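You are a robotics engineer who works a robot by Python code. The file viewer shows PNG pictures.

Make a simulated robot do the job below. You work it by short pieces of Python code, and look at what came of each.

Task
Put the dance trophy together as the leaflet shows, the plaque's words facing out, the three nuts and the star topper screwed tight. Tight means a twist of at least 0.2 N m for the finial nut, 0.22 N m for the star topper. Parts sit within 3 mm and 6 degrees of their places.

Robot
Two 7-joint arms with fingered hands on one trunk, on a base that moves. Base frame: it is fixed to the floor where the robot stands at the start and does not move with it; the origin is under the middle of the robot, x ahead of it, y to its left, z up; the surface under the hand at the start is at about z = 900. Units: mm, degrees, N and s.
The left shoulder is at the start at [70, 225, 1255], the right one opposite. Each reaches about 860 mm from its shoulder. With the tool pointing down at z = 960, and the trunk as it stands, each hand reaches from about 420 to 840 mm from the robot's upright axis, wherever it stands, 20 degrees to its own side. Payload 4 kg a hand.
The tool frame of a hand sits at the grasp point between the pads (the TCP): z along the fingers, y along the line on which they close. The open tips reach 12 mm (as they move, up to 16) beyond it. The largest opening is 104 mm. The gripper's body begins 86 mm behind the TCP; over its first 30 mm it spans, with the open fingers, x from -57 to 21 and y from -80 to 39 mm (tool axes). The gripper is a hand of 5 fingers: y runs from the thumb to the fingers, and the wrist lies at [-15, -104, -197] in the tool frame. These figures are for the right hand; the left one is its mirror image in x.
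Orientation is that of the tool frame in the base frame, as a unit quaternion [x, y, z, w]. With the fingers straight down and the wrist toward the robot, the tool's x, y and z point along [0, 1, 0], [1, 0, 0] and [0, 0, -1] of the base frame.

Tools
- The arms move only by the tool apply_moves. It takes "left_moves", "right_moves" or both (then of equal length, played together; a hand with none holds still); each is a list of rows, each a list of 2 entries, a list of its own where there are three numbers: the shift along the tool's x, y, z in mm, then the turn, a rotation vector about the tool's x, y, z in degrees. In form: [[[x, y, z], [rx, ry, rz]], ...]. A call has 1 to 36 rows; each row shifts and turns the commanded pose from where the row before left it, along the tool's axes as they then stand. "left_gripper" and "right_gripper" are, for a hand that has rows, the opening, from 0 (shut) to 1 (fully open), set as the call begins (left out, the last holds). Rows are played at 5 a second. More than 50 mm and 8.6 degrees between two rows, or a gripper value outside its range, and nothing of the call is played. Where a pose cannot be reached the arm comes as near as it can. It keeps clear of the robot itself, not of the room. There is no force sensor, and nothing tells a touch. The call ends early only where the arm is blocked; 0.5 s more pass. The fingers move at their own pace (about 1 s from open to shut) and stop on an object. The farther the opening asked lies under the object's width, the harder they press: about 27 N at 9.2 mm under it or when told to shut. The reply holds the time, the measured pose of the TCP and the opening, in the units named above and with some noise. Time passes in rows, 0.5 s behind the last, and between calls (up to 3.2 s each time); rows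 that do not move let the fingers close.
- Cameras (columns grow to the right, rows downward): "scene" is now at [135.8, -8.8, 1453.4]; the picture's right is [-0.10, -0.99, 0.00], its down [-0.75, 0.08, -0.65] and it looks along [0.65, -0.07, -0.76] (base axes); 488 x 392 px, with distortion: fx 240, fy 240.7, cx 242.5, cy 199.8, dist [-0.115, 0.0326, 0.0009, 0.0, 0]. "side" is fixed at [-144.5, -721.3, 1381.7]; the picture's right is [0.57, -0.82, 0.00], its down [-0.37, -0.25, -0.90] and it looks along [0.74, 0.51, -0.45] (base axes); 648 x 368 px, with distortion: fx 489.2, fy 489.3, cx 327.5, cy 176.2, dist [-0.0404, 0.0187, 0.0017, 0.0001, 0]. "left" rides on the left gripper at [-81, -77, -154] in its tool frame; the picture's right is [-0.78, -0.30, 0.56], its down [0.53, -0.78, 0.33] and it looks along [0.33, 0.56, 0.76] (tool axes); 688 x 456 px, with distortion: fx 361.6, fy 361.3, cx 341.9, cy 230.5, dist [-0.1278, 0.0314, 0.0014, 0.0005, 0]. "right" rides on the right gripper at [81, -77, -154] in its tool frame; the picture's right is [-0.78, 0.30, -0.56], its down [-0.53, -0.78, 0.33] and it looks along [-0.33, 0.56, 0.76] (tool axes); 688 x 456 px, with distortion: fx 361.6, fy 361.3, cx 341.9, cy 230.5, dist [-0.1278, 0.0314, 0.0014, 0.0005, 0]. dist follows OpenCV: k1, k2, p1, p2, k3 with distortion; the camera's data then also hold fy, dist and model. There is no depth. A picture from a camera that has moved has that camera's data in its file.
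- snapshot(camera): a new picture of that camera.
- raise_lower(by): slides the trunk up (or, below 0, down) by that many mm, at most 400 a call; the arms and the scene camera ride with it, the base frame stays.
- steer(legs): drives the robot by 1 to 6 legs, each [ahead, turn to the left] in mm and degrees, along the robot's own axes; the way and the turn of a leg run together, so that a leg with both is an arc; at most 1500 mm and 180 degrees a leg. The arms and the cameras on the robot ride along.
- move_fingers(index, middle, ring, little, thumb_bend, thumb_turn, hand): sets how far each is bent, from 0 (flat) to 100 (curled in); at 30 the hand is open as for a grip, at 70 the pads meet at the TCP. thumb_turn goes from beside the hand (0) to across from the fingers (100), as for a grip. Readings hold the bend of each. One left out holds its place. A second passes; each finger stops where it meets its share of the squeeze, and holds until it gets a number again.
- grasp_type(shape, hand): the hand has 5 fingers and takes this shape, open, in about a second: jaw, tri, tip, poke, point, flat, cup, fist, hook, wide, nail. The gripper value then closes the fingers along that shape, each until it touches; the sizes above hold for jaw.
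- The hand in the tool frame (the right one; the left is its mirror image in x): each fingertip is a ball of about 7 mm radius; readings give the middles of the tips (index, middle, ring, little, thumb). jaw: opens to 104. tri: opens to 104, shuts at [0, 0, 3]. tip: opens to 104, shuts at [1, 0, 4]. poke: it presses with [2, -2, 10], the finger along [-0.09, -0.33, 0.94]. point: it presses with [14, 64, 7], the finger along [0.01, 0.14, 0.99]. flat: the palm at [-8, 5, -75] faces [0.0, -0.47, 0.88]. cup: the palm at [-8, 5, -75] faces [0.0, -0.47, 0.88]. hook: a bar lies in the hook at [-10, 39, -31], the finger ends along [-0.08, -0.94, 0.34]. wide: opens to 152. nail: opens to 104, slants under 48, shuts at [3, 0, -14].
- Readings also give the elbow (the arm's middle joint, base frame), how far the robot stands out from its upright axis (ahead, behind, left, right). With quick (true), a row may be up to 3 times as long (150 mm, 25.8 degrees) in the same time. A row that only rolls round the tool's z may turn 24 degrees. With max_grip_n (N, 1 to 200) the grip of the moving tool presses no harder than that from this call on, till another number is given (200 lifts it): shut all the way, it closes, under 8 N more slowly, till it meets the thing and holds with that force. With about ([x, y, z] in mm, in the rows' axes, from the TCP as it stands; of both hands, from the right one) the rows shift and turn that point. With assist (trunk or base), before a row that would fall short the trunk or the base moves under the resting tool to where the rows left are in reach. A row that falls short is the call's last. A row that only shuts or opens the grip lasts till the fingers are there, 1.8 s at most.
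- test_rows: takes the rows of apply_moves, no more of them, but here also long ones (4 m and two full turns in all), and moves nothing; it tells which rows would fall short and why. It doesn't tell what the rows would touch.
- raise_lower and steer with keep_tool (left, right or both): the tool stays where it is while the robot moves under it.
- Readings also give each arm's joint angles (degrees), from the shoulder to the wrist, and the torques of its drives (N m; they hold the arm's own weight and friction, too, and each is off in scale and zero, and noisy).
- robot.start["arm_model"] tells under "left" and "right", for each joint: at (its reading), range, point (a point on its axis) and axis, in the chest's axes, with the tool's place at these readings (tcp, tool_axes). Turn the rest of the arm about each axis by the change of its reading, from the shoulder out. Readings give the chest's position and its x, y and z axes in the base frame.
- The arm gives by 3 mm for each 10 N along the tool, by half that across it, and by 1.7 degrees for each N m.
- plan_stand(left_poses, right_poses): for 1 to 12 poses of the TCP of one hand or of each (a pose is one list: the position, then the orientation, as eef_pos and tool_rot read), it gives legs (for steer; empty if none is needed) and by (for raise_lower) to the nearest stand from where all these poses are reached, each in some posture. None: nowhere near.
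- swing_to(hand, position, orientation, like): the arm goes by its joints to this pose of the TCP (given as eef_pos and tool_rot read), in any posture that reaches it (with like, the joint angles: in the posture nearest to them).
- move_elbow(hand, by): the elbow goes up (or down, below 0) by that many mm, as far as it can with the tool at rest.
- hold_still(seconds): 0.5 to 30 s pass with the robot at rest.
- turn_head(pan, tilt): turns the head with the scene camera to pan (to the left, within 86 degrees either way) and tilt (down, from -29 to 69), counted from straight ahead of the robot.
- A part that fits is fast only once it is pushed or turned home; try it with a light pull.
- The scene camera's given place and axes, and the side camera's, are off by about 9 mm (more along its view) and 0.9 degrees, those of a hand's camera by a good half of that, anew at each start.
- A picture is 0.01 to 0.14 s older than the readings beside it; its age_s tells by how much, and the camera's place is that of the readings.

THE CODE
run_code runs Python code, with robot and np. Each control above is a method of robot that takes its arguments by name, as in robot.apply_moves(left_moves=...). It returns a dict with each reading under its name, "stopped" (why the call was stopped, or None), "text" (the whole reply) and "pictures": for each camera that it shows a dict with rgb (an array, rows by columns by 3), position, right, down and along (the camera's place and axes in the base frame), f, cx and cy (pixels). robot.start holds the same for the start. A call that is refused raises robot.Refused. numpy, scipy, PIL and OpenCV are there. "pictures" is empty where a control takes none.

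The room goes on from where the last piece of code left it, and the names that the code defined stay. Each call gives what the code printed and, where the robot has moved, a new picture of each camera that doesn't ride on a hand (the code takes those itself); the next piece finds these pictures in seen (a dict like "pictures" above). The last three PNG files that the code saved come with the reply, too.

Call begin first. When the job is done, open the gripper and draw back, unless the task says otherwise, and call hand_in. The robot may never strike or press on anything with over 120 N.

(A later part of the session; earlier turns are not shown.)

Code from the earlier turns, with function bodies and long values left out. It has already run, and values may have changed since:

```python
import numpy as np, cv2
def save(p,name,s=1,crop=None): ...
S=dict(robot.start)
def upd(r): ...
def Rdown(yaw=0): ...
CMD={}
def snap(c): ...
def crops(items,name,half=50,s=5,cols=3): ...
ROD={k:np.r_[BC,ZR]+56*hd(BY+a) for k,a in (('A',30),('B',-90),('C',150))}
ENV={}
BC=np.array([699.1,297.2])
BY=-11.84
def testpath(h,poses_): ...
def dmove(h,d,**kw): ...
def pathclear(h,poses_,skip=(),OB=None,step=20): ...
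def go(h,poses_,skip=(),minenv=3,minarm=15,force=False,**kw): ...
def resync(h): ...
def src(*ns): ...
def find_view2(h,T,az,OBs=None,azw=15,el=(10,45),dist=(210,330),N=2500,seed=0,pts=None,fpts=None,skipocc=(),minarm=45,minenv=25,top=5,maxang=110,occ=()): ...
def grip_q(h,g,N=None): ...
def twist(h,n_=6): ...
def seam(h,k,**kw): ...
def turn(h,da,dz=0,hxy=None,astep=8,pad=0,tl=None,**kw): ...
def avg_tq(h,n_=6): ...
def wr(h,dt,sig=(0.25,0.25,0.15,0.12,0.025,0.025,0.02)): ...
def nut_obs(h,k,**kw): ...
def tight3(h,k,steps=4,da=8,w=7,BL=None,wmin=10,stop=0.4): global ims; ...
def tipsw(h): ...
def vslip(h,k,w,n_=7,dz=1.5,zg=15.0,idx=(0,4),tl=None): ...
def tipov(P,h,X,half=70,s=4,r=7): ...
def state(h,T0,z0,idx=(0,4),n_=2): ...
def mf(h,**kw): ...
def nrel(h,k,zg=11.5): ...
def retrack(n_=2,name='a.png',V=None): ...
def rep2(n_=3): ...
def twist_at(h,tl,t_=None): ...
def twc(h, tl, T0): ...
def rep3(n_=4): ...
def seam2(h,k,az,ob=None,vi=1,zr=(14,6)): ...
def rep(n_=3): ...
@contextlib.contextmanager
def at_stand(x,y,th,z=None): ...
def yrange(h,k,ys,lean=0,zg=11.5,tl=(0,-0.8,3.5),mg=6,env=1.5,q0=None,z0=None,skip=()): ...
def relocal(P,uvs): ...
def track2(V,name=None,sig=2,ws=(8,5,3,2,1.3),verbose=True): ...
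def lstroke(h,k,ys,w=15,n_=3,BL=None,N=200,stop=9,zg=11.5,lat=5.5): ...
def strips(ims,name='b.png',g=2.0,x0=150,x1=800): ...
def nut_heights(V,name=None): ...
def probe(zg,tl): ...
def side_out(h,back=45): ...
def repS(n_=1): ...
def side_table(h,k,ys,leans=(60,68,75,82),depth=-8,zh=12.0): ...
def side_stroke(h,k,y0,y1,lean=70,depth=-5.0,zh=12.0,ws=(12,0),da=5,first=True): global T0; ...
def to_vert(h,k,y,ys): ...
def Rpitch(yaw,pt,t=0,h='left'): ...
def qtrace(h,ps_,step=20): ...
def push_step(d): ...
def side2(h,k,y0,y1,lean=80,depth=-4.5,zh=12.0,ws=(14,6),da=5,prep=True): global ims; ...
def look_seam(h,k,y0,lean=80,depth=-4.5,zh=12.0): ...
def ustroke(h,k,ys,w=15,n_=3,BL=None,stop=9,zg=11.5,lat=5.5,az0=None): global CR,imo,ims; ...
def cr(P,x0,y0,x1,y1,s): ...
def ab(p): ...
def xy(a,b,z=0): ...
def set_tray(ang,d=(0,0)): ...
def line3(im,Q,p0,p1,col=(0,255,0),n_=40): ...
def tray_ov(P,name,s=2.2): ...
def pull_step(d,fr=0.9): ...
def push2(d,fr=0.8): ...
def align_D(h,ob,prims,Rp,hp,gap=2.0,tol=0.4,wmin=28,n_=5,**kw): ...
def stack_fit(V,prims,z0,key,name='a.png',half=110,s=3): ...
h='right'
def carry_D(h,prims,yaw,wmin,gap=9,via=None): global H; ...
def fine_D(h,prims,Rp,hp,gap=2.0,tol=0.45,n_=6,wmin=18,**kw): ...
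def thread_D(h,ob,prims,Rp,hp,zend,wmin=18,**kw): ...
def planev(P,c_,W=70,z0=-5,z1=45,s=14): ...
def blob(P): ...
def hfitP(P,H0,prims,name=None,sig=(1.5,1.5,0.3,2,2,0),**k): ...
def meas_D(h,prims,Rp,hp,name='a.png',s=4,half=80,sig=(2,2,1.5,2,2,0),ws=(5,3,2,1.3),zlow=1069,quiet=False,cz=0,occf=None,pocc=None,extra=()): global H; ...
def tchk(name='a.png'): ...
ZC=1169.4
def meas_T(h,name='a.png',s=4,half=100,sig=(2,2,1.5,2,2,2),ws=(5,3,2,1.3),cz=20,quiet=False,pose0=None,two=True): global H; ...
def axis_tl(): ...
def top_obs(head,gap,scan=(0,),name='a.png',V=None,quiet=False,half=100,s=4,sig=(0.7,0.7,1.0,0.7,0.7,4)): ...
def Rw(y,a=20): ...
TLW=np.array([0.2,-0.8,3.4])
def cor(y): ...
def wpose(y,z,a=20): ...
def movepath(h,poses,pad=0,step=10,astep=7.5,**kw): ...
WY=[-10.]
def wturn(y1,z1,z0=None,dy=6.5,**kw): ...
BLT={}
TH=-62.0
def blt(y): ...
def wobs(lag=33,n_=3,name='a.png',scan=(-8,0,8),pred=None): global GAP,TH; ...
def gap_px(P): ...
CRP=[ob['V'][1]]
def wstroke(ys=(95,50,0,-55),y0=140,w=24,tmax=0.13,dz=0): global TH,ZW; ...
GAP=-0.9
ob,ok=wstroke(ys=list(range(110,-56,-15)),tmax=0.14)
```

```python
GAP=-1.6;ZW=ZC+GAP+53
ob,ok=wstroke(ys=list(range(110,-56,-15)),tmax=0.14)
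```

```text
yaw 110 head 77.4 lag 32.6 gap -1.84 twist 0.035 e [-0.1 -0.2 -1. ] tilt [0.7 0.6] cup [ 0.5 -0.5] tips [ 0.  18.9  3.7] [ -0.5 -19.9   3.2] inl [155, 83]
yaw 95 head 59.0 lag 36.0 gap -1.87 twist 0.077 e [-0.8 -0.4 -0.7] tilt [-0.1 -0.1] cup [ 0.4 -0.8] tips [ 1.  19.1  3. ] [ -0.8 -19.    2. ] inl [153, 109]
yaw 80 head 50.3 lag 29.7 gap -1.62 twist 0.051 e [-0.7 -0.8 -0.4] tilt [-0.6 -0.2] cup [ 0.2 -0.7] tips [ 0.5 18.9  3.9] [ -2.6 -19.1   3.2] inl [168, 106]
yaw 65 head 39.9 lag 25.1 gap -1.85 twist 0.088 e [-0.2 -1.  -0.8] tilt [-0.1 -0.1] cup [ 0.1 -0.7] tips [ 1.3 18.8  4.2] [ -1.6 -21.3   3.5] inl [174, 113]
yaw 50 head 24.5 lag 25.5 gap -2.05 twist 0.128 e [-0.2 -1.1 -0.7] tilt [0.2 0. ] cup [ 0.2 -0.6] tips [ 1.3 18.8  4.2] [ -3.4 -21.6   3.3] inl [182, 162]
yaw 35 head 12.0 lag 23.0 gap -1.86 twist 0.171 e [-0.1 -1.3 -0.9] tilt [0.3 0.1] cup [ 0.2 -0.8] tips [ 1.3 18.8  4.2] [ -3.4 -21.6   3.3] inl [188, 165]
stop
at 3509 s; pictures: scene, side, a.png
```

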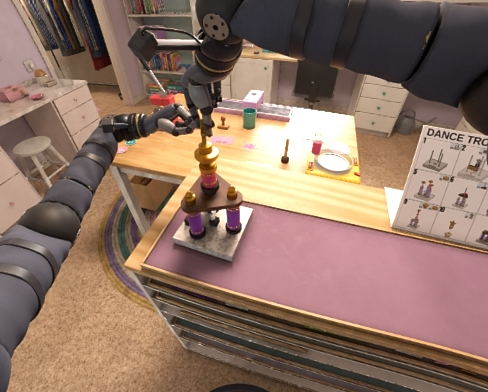

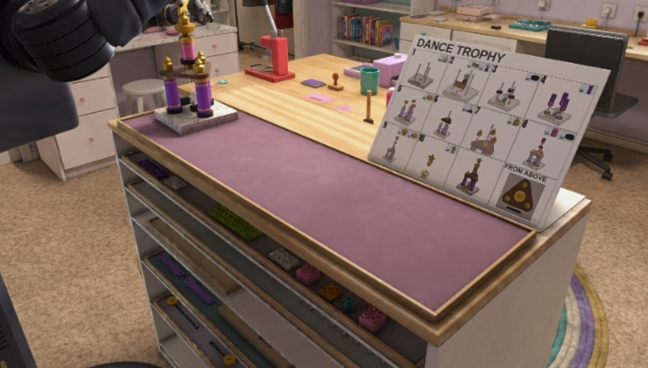

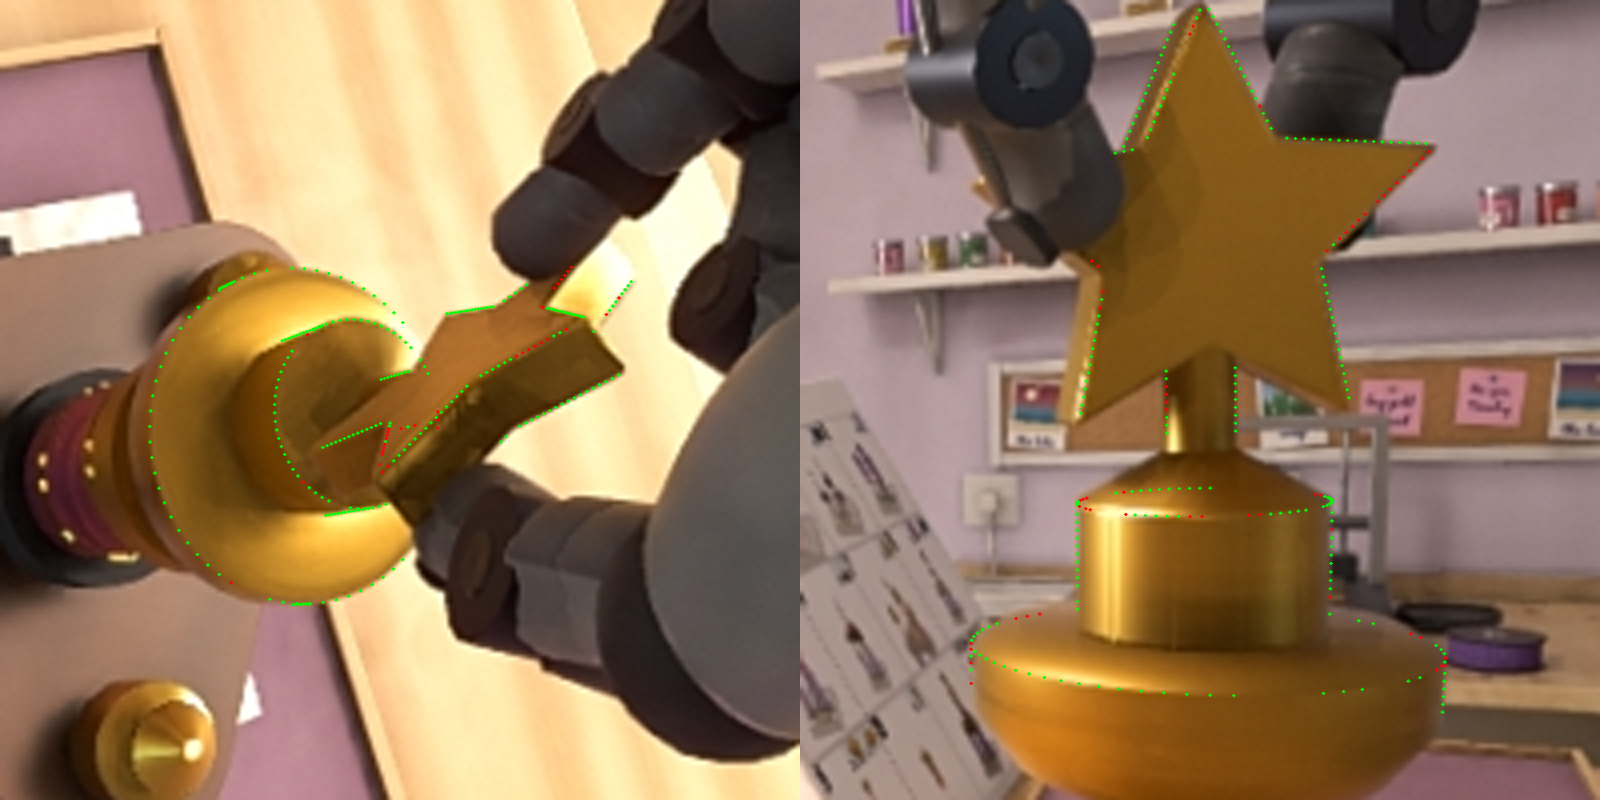

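```python
GAP=-1.9;LOG=[]
pfb=np.polyfit(list(BLT),list(BLT.values()),2)
def tstep(y,n_=8,name='a.png'):
    wturn(y,ZW,pad=1);ob,tw=wobs(n_=n_,pred=TH-3,scan=(-5,0,5),name=name);LOG.append((y,round(TH,1),round(tw,3)));return ob,tw
grip_q(h,19/104,200);upd(robot.hold_still(seconds=0.6));ob,tw=wobs(n_=8,pred=TH-2,scan=(-5,0,5))
for y in (29,23,17,11):
    ob,tw=tstep(y)
    if tw>0.3 or WY[0]-TH<12 or np.linalg.norm(ob['cup']['d'][:2])>3: break
```

```text
yaw 35 head 5.5 lag 29.5 gap -1.84 twist 0.157 e [-0.1 -1.1 -1.1] tilt [-0.1  0.2] cup [ 0.1 -0.6] tips [ 0.7 14.9  4.3] [ -4.  -16.5   2.3] inl [185, 165]
yaw 29 head 1.7 lag 27.3 gap -1.51 twist 0.176 e [-0.1 -1.3 -0.5] tilt [-0.3  0.4] cup [-0.  -0.5] tips [ 0.4 16.5  4.2] [ -3.6 -16.5   3. ] inl [174, 145]
yaw 23 head -4.5 lag 27.5 gap -1.69 twist 0.182 e [-0.4 -1.6  0.1] tilt [-0.1 -0. ] cup [ 0.1 -0.5] tips [ 0.4 16.5  4.2] [ -4.8 -17.5   3.3] inl [187, 150]
yaw 17 head -10.7 lag 27.7 gap -1.65 twist 0.171 e [-0.6 -1.4 -0.1] tilt [0.  0.1] cup [ 0.  -0.7] tips [ 0.4 16.5  4.2] [ -4.2 -17.5   3. ] inl [181, 153]
yaw 11 head -12.4 lag 23.4 gap -1.59 twist 0.207 e [-0.5 -2.1 -0.1] tilt [0.  0.1] cup [ 0.1 -0.6] tips [ 0.8 16.3  4.2] [ -5.5 -17.9   0.4] inl [176, 149]
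at 3531 s; pictures: scene, side, a.png
```

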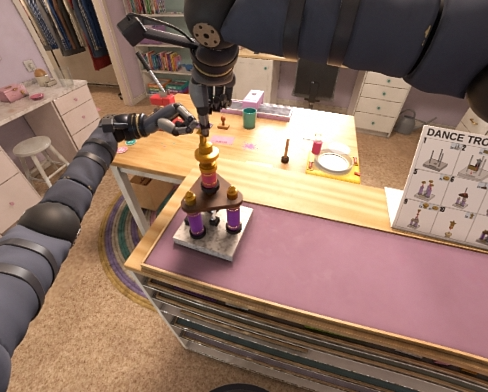

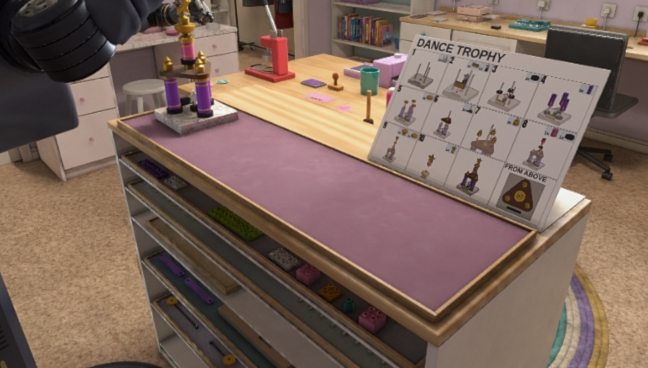

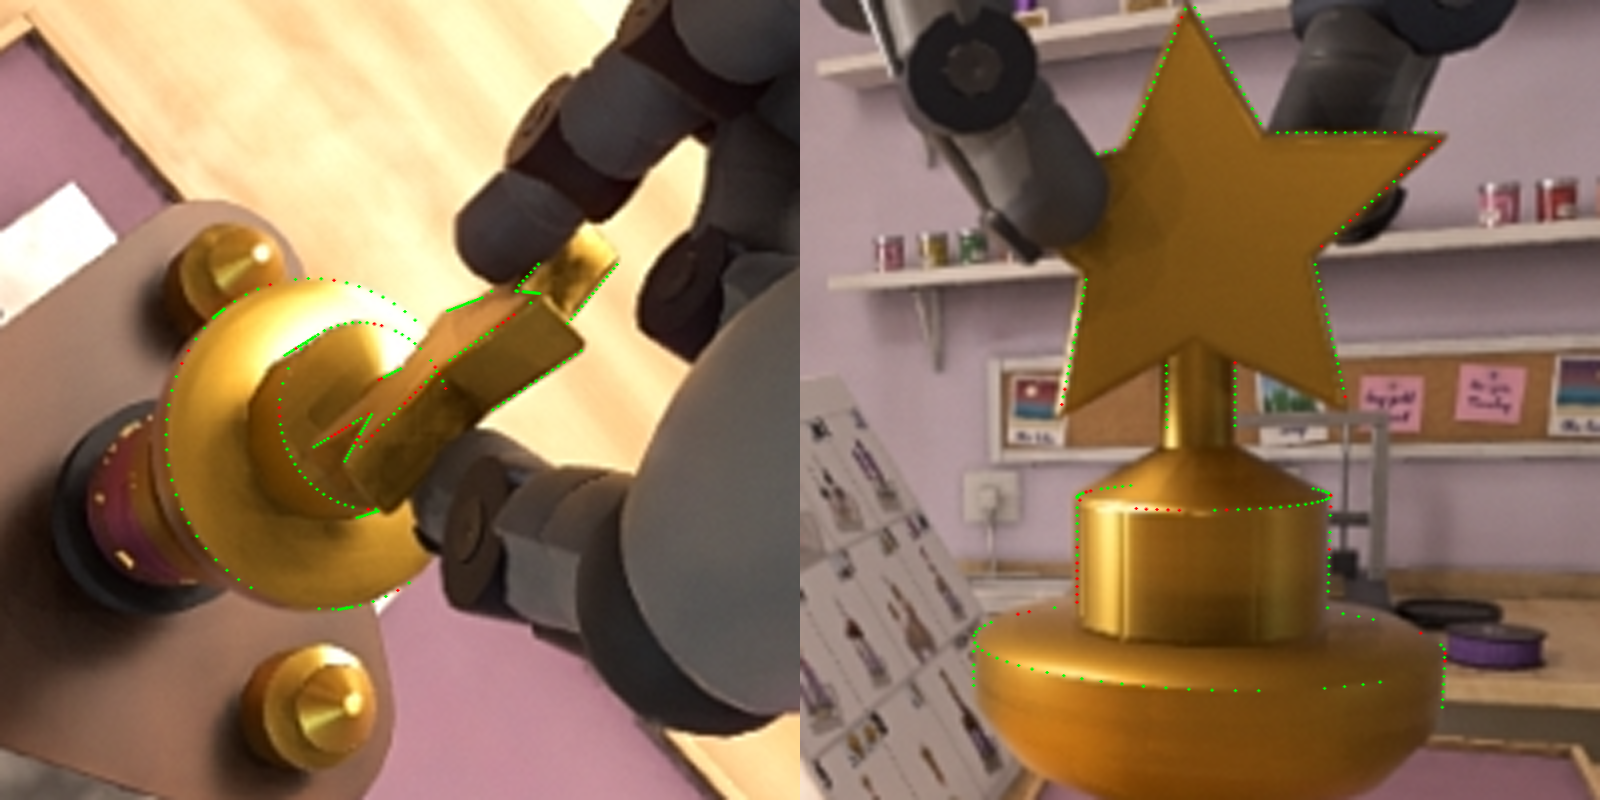

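```python
for y in (5,-1,-7,-13):
    ob,tw=tstep(y)
    if tw>0.32 or WY[0]-TH<8 or np.linalg.norm(ob['cup']['d'][:2])>3: break
print(S['right_joint torques'])
```

```text
yaw 5 head -16.7 lag 21.7 gap -1.38 twist 0.247 e [-0.8 -1.9  0.2] tilt [-0.3  0.4] cup [-0.1 -0.9] tips [ 1.  16.9  3.7] [ -5.6 -17.9   1.9] inl [157, 137]
yaw -1 head -21.3 lag 20.3 gap -1.66 twist 0.273 e [-0.6 -2.3 -0.4] tilt [0.1 0. ] cup [-0.1 -0.8] tips [ 1.  16.9  3.7] [ -7.9 -18.    1.2] inl [130, 164]
yaw -7 head -27.3 lag 20.3 gap -1.79 twist 0.272 e [-0.8 -2.1  0.1] tilt [0.2 0.2] cup [-0.2 -0.6] tips [ 1.  16.9  3.7] [ -7.9 -18.    1.2] inl [111, 168]
yaw -13 head -32.1 lag 19.1 gap -1.73 twist 0.304 e [-1.  -2.3 -0.4] tilt [ 0.2 -0.1] cup [-0.3 -0.7] tips [ 1.  16.9  3.7] [ -7.9 -18.    1.2] inl [99, 156]
[17.04, 3.0, 4.32, -1.2, -0.25, -0.98, -0.05]
at 3548 s; pictures: scene, side, a.png
```

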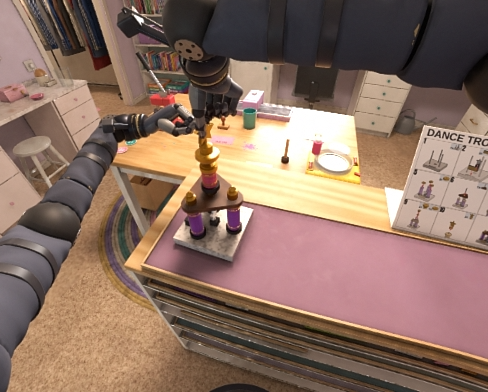

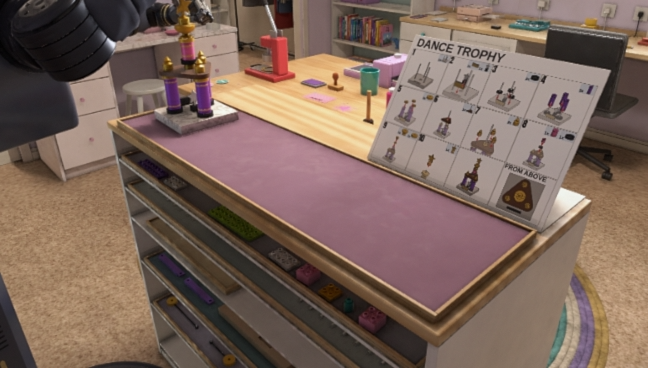

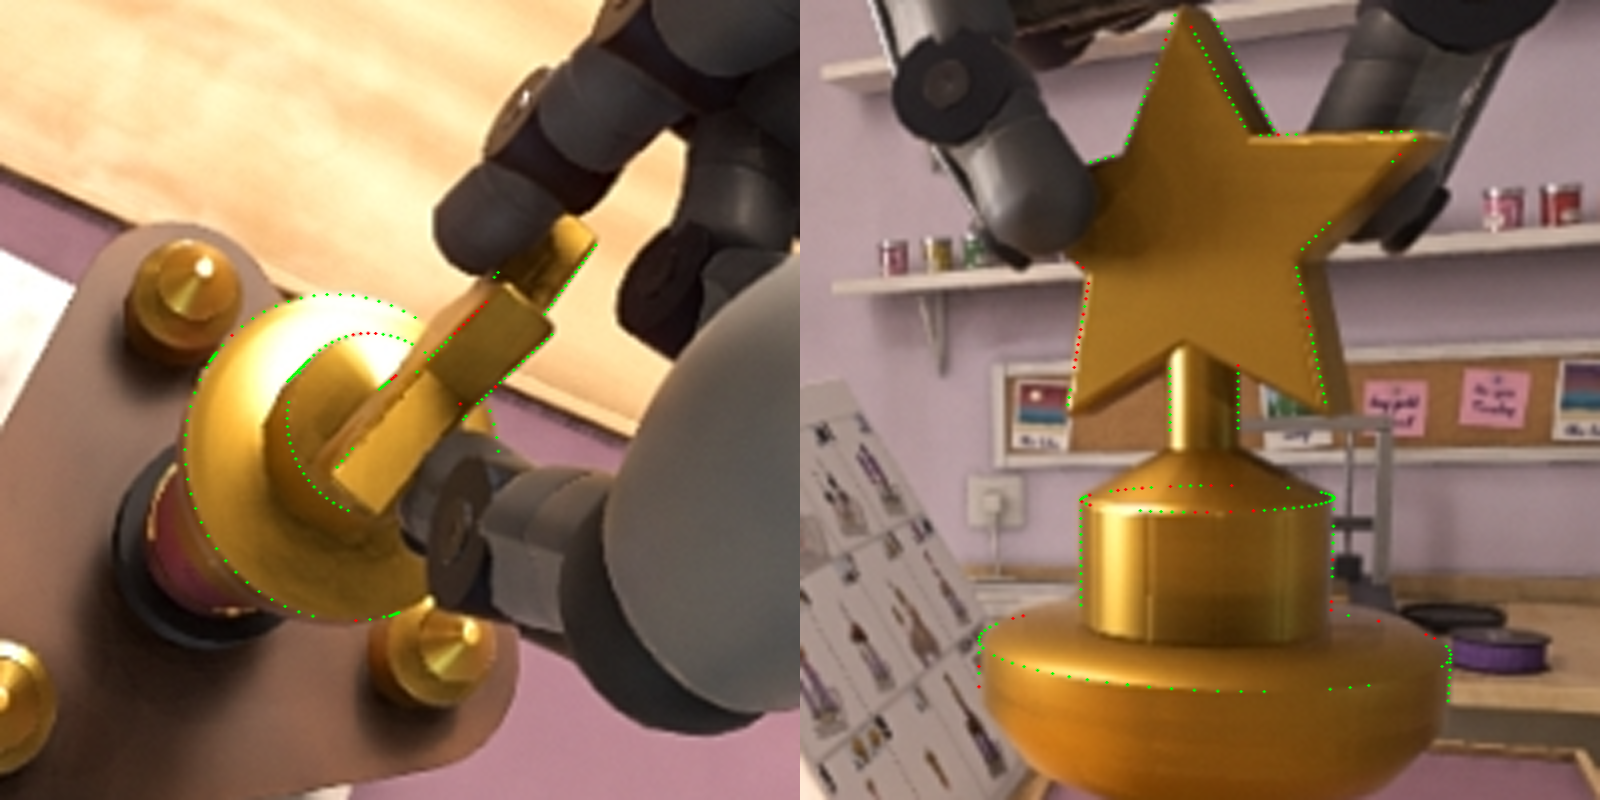

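```python
a1=twist(h,14);grip_q(h,66/104,200);upd(robot.hold_still(seconds=1.0));a0=twist(h,14)
turn(h,4,tl=TLW);turn(h,-4,tl=TLW,pad=1);a2=twist(h,14)
print(a1,a0,a2,'twist',a0[0]-a1[0],a2[0]-a1[0],'table',blt(-13))
ob=top_obs(TH,GAP,scan=(-6,0,6));TH=ob['head']
```

```text
(-0.06889997089975335, 0.005933706158139319) (0.16706249397903747, 0.004300177281886461) (0.17431885031864633, 0.00623084420380876) twist 0.2359624648787908 0.24321882121839966 table 0.1904450145538673
head -33.4 gap -1.84 tilt [ 0.2 -0.4] cup d [-0.3 -0.6 -0.2] inl [(0, 138, 166), (1, 177, 225)]
at 3572 s; pictures: scene, side, a.png
```

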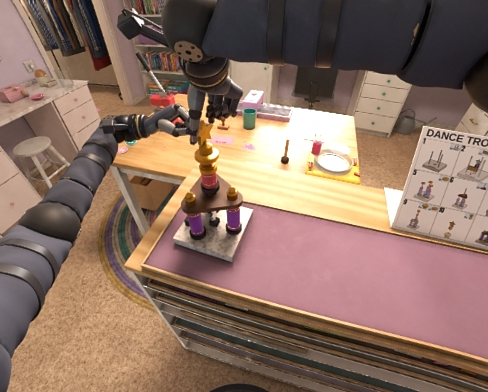

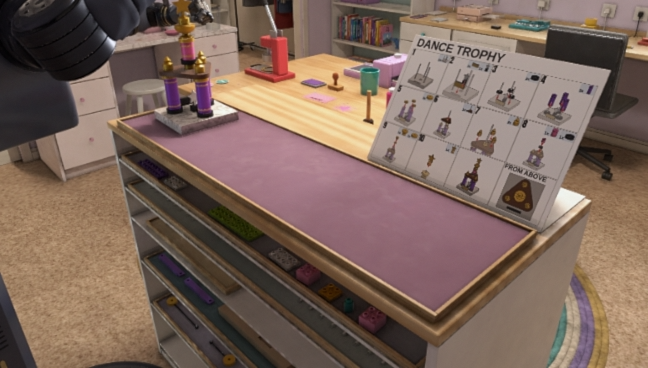

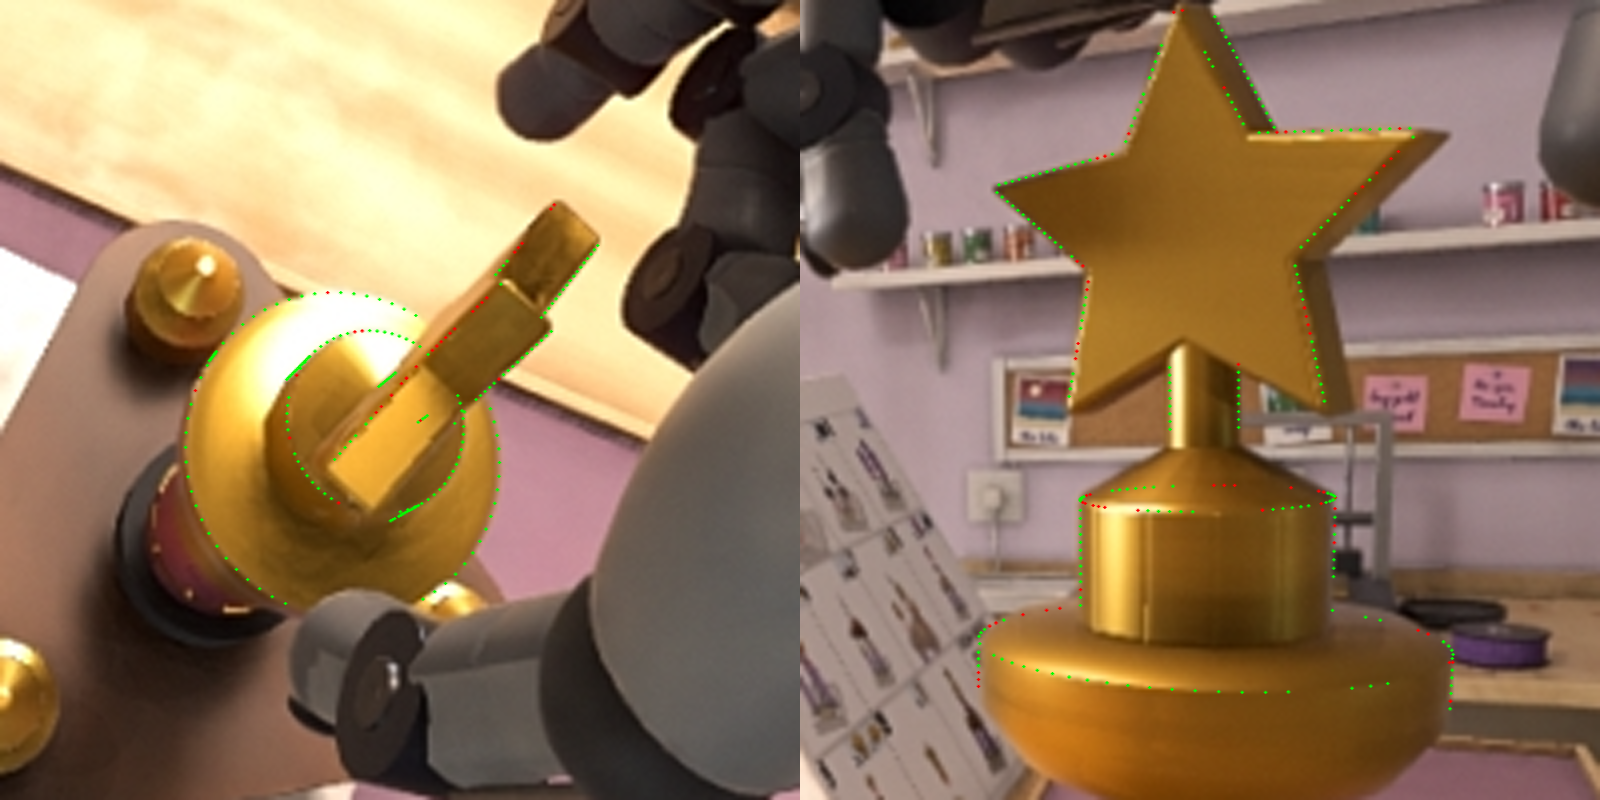

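```python
resync(h);movepath(h,[wpose(-13,ZW)]);wturn(14,ZW,pad=1);grip_q(h,18/104,200);upd(robot.hold_still(seconds=0.6))
for y in (-6,-14,-22,-30,-37,-44):
    wturn(y,ZW,pad=1);ob,tw=wobs(n_=6,pred=TH-4,scan=(-5,0,5))
    if TH<-57 or WY[0]-TH<8 or np.linalg.norm(ob['cup']['d'][:2])>3: break
```

```text
yaw -6 head -34.4 lag 28.4 gap -1.64 twist 0.152 e [-0.7 -1.2  1.3] tilt [ 0.2 -0.2] cup [-0.3 -0.9] tips [ 0.7 15.8  3.8] [ -3.4 -18.5   2.7] inl [98, 176]
yaw -14 head -35.8 lag 21.8 gap -1.67 twist 0.252 e [-0.9 -2.2  0.3] tilt [ 0.2 -0.4] cup [-0.2 -0.8] tips [ 0.9 15.   4.3] [ -6.4 -17.9   3. ] inl [95, 166]
yaw -22 head -45.8 lag 23.8 gap -1.77 twist 0.249 e [-0.8 -1.6  0.1] tilt [0.5 0.6] cup [-0.3 -0.6] tips [ 0.7 15.4  4.1] [ -5.9 -18.2   3.5] inl [97, 158]
yaw -30 head -52.2 lag 22.2 gap -1.6 twist 0.29 e [-1.1 -1.6  0.4] tilt [0.2 0.4] cup [-0.6 -0.8] tips [ 0.8 15.6  4.3] [ -6. -18.   2.] inl [89, 152]
yaw -37 head -57.6 lag 20.6 gap -1.69 twist 0.331 e [-1.5 -1.4  0.3] tilt [0.2 0.5] cup [-0.6 -0.5] tips [ 2.  16.3  4.1] [ -7.5 -18.1   3.5] inl [88, 166]
at 3594 s; pictures: scene, side, a.png
```

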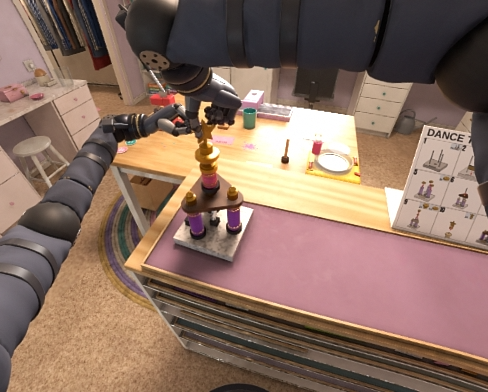

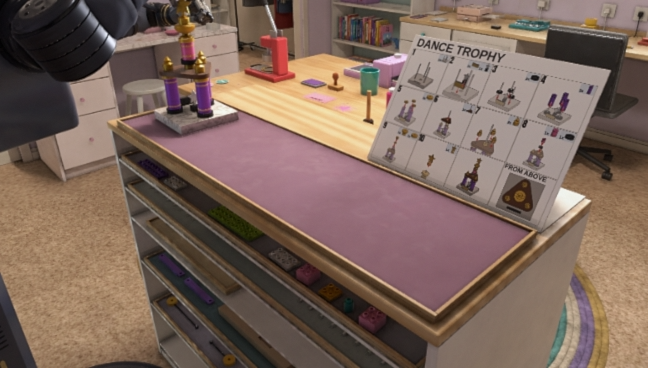

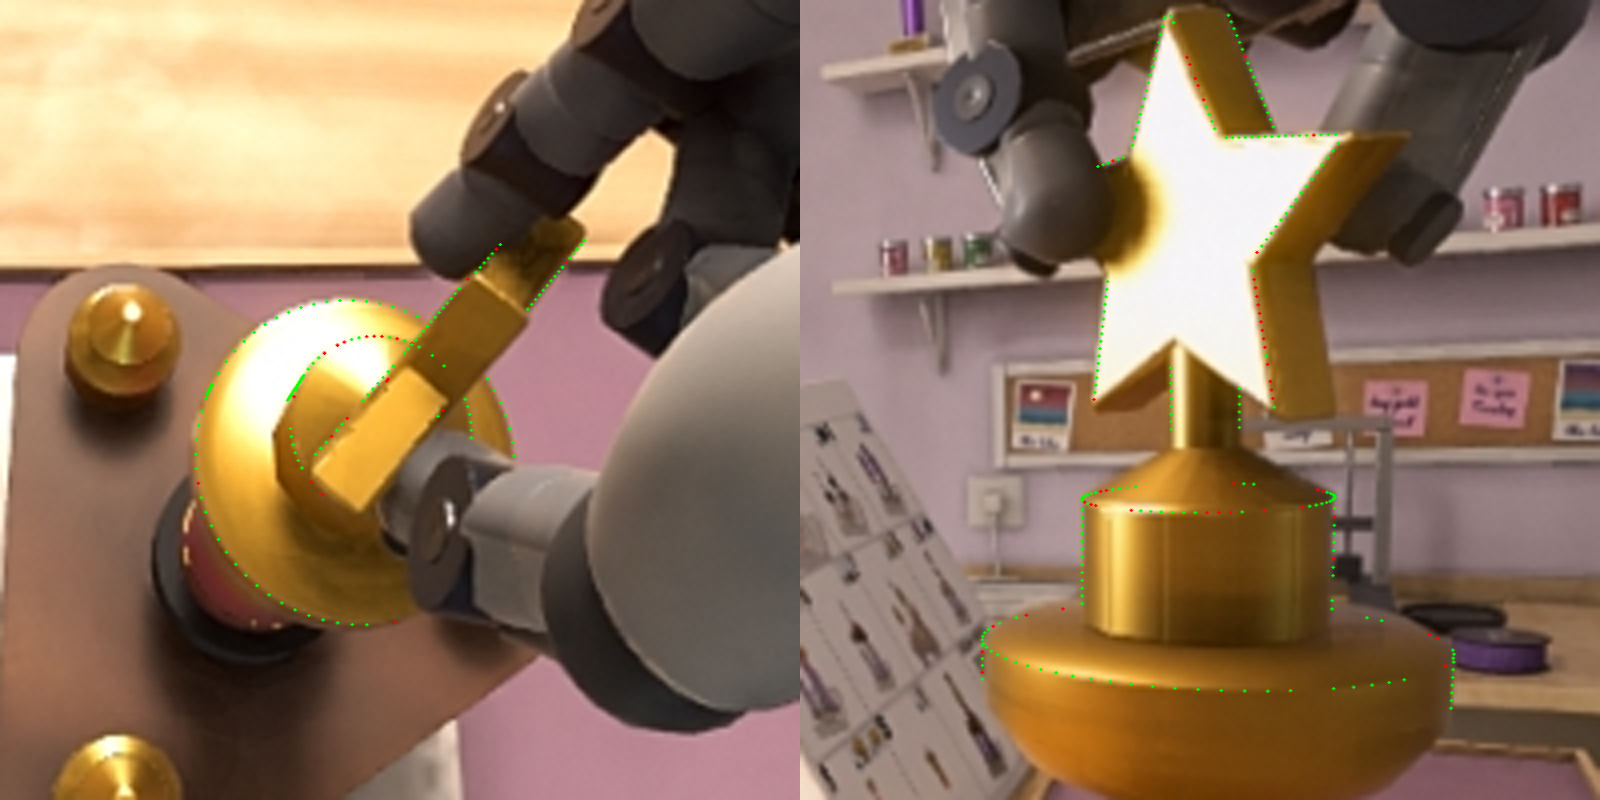

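```python
a1=twist(h,12);grip_q(h,66/104,200);upd(robot.hold_still(seconds=1.0));a0=twist(h,12);print(a1,a0,'held twist',a0[0]-a1[0])
resync(h);dmove(h,[0,0,55],step=10,pad=1);resync(h)
ob=top_obs(TH,GAP,scan=(-6,0,6),half=130,s=3);TH=ob['head']
```

```text
(-0.03954151998717947, 0.008540297915958934) (0.18948439900589012, 0.0034810148995620825) held twist 0.2290259189930696
right at [ 693.2  310.3 1275.5] err [-0.4 -0.1 -1.2] [ 0.1 -0.   0.1] w 65.7 t 3609.0
head -59.3 gap -1.71 tilt [0.5 0.7] cup d [-0.6 -0.7 -0.3] inl [(0, 167, 181), (1, 162, 219)]
at 3609 s; pictures: scene, side, a.png
```

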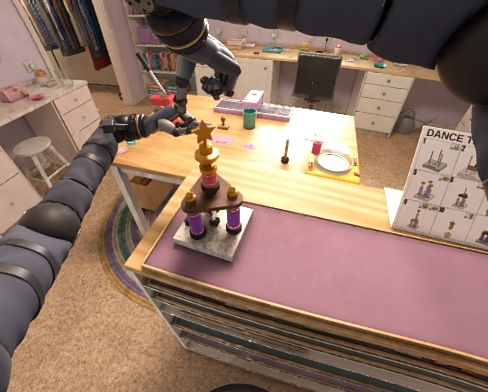

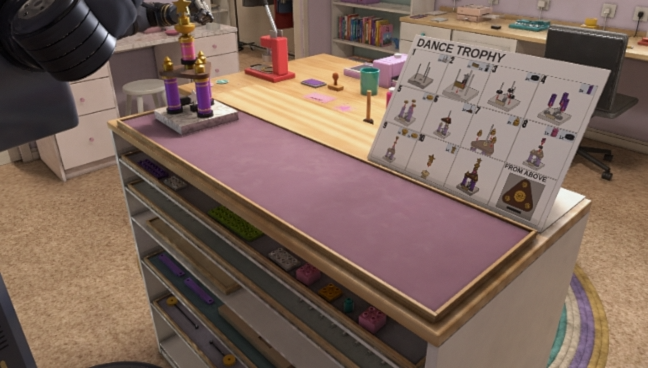

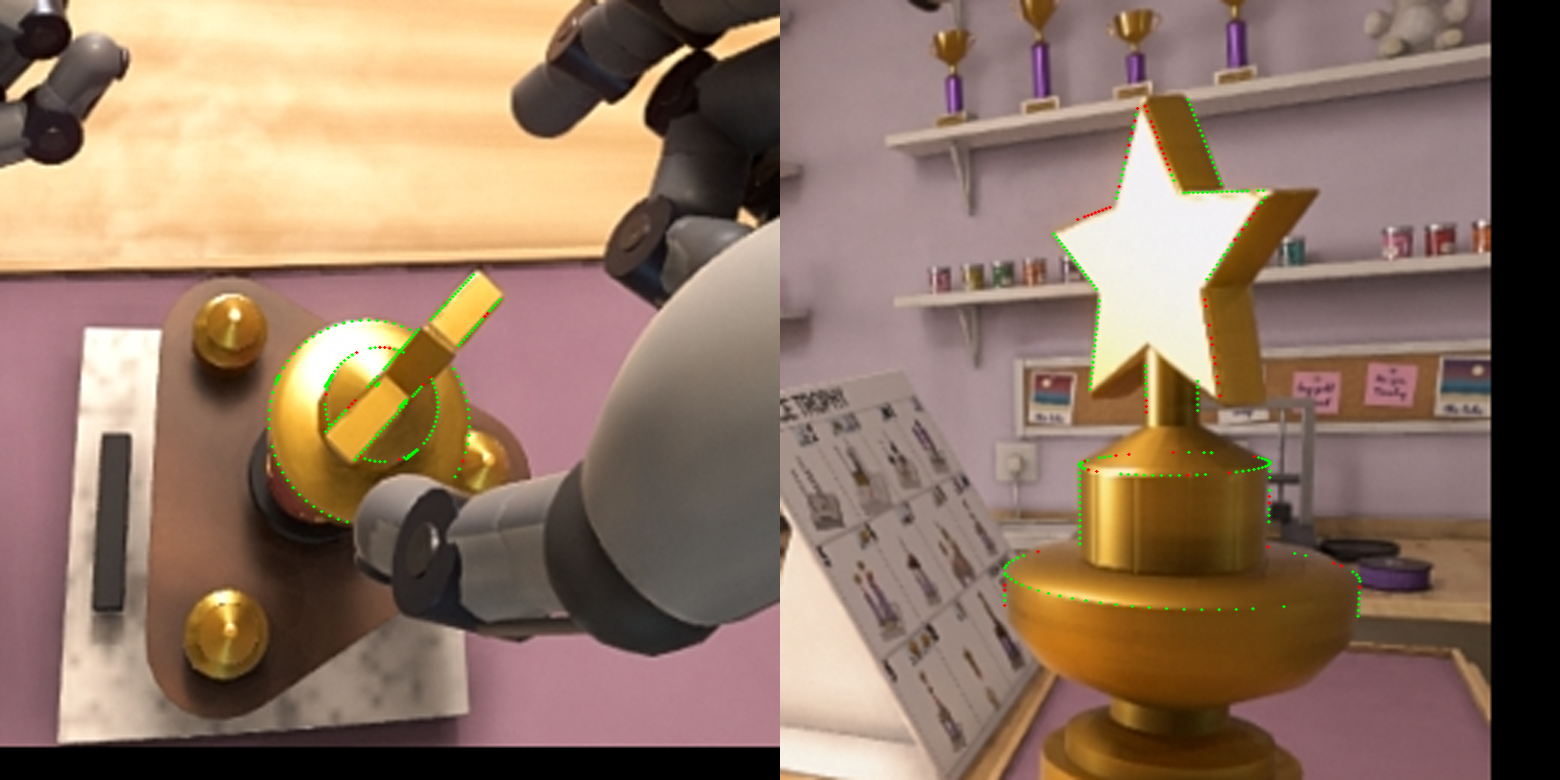

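```python
resync('right');resync('left')
print(CMD['right'][0],CMD['left'][0])
save(snap('left'),'l.png',1.5);save(snap('scene'),'s.png',2);save(snap('side'),'d.png',1.5)
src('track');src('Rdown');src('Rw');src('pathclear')
```

```text
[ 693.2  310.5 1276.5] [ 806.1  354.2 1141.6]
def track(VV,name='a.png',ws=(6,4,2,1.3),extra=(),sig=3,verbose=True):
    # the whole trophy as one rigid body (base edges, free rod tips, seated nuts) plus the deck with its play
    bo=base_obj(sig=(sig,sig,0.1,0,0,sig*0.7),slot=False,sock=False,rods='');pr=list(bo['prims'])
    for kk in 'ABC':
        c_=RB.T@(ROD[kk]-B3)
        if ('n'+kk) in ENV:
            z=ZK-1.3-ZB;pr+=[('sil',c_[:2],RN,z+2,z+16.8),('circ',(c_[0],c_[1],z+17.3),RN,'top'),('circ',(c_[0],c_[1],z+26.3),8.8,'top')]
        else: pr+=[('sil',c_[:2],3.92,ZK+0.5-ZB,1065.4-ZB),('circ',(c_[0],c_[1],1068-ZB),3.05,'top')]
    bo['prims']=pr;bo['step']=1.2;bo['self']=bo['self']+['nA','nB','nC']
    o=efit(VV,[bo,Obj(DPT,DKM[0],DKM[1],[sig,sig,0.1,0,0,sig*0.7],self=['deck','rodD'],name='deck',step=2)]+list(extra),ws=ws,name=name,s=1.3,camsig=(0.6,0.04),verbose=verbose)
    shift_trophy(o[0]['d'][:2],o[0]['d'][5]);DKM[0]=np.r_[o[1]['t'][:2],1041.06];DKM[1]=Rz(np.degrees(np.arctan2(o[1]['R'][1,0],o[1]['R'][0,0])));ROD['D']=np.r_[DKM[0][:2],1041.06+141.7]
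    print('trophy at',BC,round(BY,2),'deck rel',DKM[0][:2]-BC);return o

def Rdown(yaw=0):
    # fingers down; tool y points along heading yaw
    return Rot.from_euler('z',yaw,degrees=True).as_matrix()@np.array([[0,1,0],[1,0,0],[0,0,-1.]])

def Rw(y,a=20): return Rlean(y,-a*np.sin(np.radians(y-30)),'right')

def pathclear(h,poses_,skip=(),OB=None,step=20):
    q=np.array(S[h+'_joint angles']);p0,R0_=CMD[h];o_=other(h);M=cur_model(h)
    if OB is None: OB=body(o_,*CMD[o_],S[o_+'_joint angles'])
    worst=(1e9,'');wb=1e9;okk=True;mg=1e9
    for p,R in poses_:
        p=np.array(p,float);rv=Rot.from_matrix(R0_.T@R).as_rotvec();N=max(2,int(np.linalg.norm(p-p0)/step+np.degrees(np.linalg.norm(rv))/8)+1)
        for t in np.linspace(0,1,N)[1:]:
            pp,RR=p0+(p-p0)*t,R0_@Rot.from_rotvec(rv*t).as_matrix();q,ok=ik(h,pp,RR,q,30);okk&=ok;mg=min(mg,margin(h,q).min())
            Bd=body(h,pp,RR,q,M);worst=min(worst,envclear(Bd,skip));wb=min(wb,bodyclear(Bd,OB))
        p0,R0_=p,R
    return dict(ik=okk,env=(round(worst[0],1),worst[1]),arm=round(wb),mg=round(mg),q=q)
at 3609 s; pictures: l.png, s.png, d.png
```

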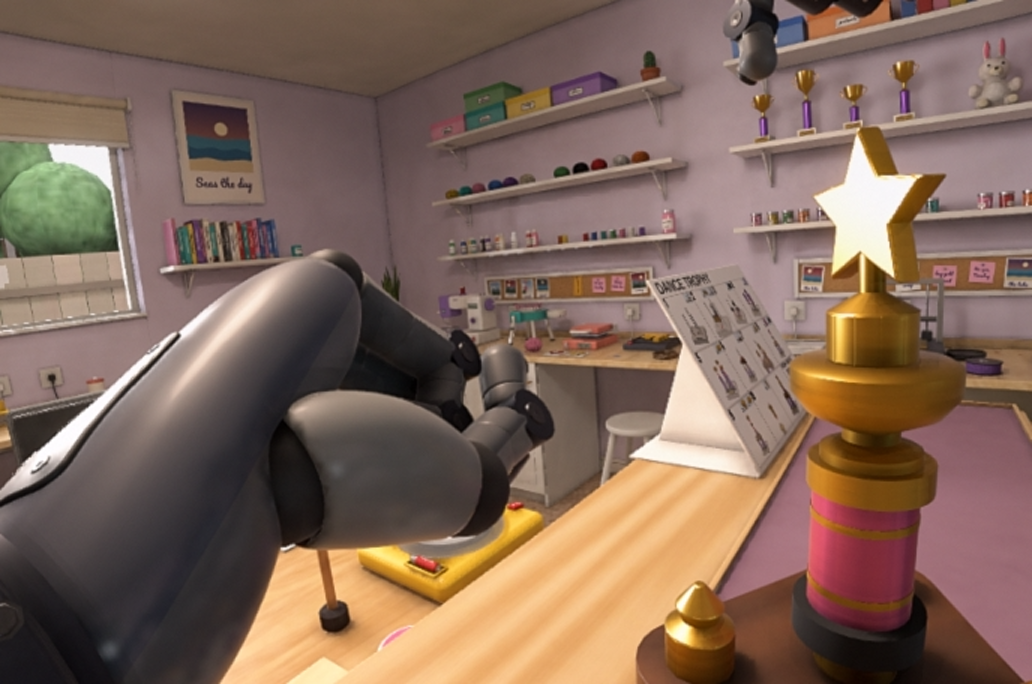

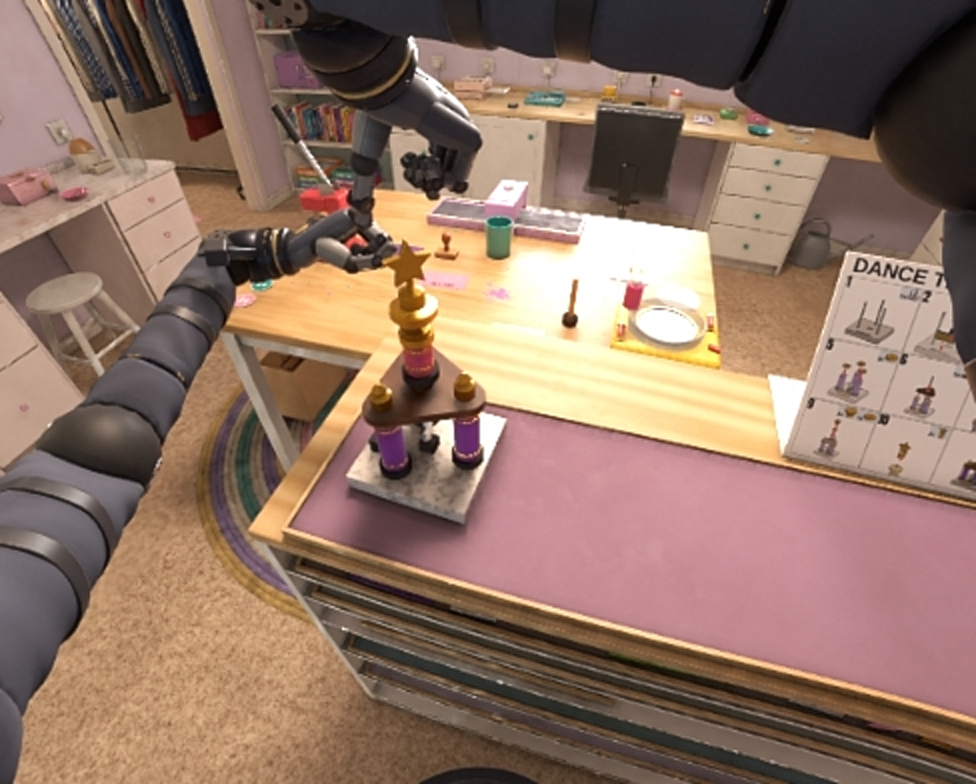

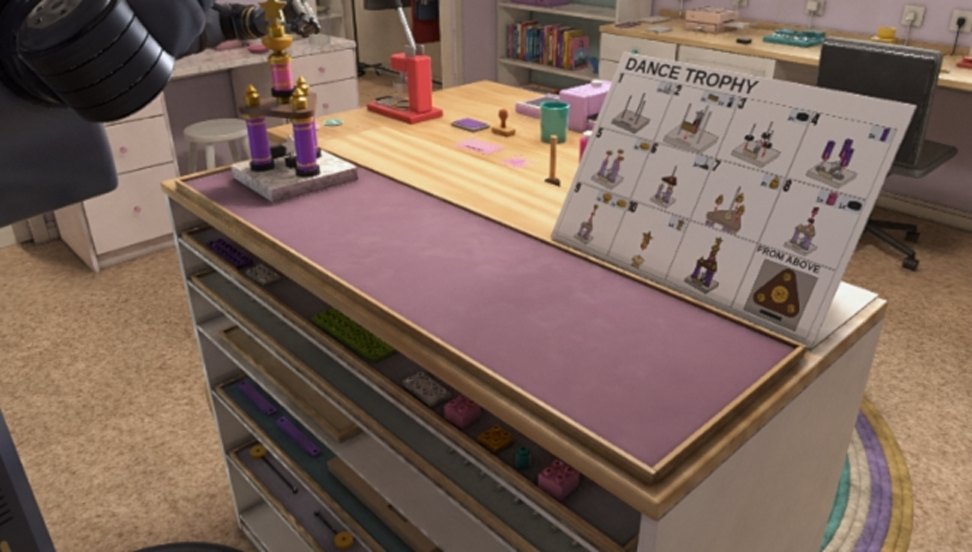

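```python
R0=CMD['right'][1]
ps=[((690,300,1310),R0),((670,150,1300),Rw(-20)),((620,-40,1230),Rdown(0))]
print(pathclear('right',ps), testpath('right',ps))
print(np.round(qtrace('right',ps)[::3],0))
```

```text
{'ik': True, 'env': (57.6, 'topD'), 'arm': 162, 'mg': 17, 'q': array([118.6,  62.1, -88.9, 120.4,  83.3, -86.8,  58.8])} every row is in reach
[[124.  -2. -90.  73.  82. -98. 115.   1.  17.]
 [123.   9. -89.  85.  82. -96. 111.   1.  19.]
 [123.  19. -88.  94.  82. -94. 105.   1.  21.]
 [122.  29. -87. 101.  83. -91.  97.   1.  24.]
 [121.  36. -87. 107.  83. -90.  90.   1.  25.]
 [120.  44. -88. 112.  83. -89.  82.   1.  26.]
 [120.  52. -88. 116.  83. -88.  73.   1.  27.]
 [119.  60. -89. 120.  83. -87.  62.   1.  24.]]
at 3609 s; pictures: scene, side
```

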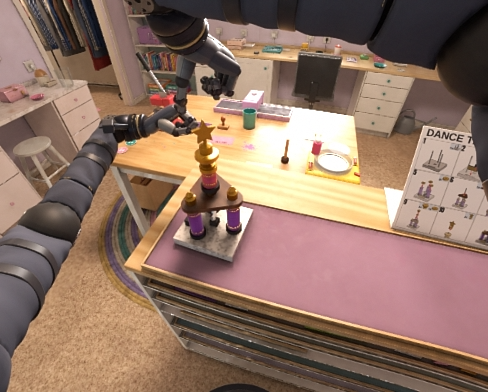

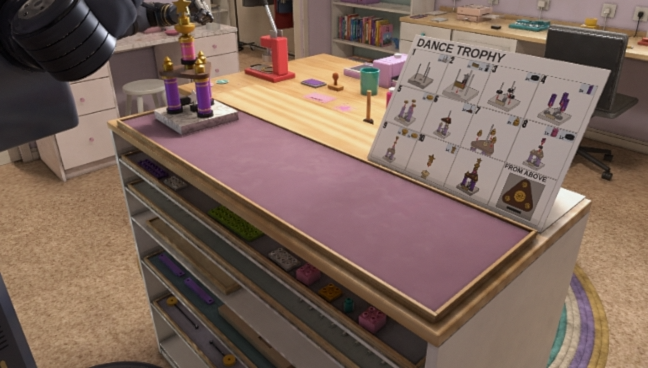

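```python
r=go('right',ps)
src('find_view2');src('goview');print(BC,BY,[k for k in ENV])
```

```text
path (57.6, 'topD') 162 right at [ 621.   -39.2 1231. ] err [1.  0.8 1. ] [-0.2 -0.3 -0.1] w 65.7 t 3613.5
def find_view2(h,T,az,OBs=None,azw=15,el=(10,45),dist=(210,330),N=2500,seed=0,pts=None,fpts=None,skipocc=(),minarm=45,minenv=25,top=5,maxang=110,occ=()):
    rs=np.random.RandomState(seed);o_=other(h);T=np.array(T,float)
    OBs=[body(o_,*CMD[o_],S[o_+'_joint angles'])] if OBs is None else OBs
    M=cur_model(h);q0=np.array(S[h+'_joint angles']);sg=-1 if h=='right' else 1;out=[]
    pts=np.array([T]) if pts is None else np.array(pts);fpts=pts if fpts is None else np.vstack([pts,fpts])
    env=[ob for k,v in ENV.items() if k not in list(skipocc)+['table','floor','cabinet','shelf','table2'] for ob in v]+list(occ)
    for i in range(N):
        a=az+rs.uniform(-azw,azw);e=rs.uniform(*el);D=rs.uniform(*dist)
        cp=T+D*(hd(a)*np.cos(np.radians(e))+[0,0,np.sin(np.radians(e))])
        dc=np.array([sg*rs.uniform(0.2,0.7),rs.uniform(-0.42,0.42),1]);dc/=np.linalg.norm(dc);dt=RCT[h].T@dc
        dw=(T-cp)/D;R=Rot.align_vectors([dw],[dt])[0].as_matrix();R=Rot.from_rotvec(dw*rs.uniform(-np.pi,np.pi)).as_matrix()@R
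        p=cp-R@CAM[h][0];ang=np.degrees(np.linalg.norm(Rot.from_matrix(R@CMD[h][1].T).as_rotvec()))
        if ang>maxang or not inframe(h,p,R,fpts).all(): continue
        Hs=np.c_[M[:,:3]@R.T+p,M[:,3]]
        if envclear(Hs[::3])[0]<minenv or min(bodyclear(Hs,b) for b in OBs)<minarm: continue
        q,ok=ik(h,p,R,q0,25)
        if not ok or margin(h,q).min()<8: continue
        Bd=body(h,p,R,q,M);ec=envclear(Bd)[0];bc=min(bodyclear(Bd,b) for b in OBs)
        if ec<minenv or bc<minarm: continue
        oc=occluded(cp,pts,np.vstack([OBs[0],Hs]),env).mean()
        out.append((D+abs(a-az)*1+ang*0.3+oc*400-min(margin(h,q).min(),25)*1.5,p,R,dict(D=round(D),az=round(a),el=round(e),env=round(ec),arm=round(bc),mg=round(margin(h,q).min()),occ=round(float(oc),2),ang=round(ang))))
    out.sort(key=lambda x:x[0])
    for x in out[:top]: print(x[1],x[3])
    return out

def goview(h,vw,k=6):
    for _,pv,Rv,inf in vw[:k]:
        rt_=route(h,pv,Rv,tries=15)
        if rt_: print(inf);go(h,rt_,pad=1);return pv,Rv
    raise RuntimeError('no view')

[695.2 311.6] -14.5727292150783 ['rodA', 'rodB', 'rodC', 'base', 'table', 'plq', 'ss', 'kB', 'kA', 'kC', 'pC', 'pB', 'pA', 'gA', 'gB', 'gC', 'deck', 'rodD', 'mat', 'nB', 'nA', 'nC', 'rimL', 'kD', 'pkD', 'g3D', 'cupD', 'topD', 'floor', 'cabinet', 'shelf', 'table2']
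at 3613 s; pictures: scene, side
```

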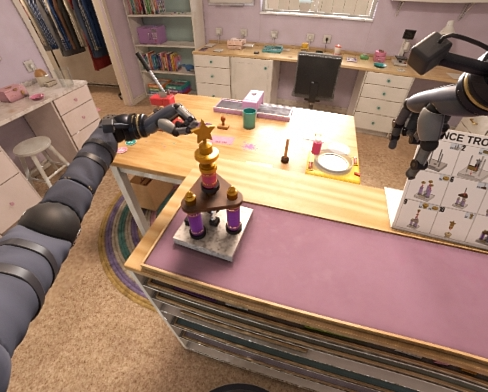

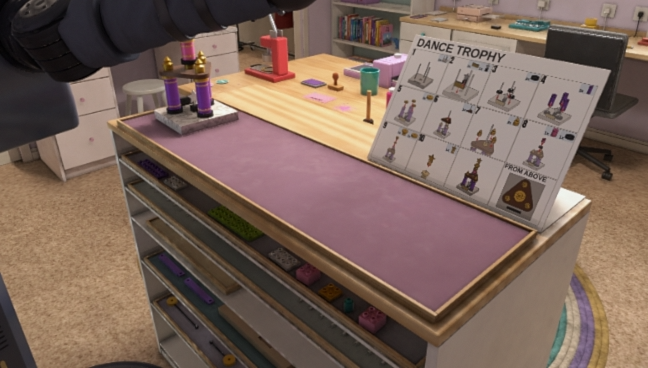

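```python
print(ENV['plq']);print(ENV['ss'])
resync('left')
pts=[np.r_[BC,930],np.r_[BC,1245],np.r_[BC+[60,0],925],np.r_[BC+[-60,0],925],np.r_[BC+[0,60],925]]
vw=find_view2('left',np.r_[BC,1075],80,azw=35,el=(5,35),dist=(300,420),N=5000,pts=pts,skipocc=[k for k in ENV],minenv=50)
```

```text
[('b', array([712.1, 376.4]), (np.float64(-14.5727292150783), 35, 6), 933.6, 955.6)]
[('b', array([695.2, 311.6]), (np.float64(-14.5727292150783), 11, 11), 933.6, 949.6), ('b', array([695.2, 311.6]), (np.float64(-14.5727292150783), 19, 3), 933.6, 993.6)]
[ 751.5  444.4 1131.1] {'D': 310, 'az': 98, 'el': 19, 'env': 104, 'arm': 352, 'mg': 23, 'occ': 0.0, 'ang': 33}
[ 763.7  455.5 1126.3] {'D': 322, 'az': 92, 'el': 29, 'env': 118, 'arm': 352, 'mg': 22, 'occ': 0.0, 'ang': 19}
[ 734.2  460.2 1061.3] {'D': 321, 'az': 92, 'el': 12, 'env': 103, 'arm': 352, 'mg': 18, 'occ': 0.0, 'ang': 15}
[ 702.8  450.4 1104.9] {'D': 314, 'az': 108, 'el': 23, 'env': 97, 'arm': 352, 'mg': 34, 'occ': 0.0, 'ang': 24}
[ 762.5  489.3 1100.3] {'D': 331, 'az': 87, 'el': 32, 'env': 145, 'arm': 352, 'mg': 32, 'occ': 0.0, 'ang': 38}
at 3613 s; pictures: none, as the robot has not moved
```

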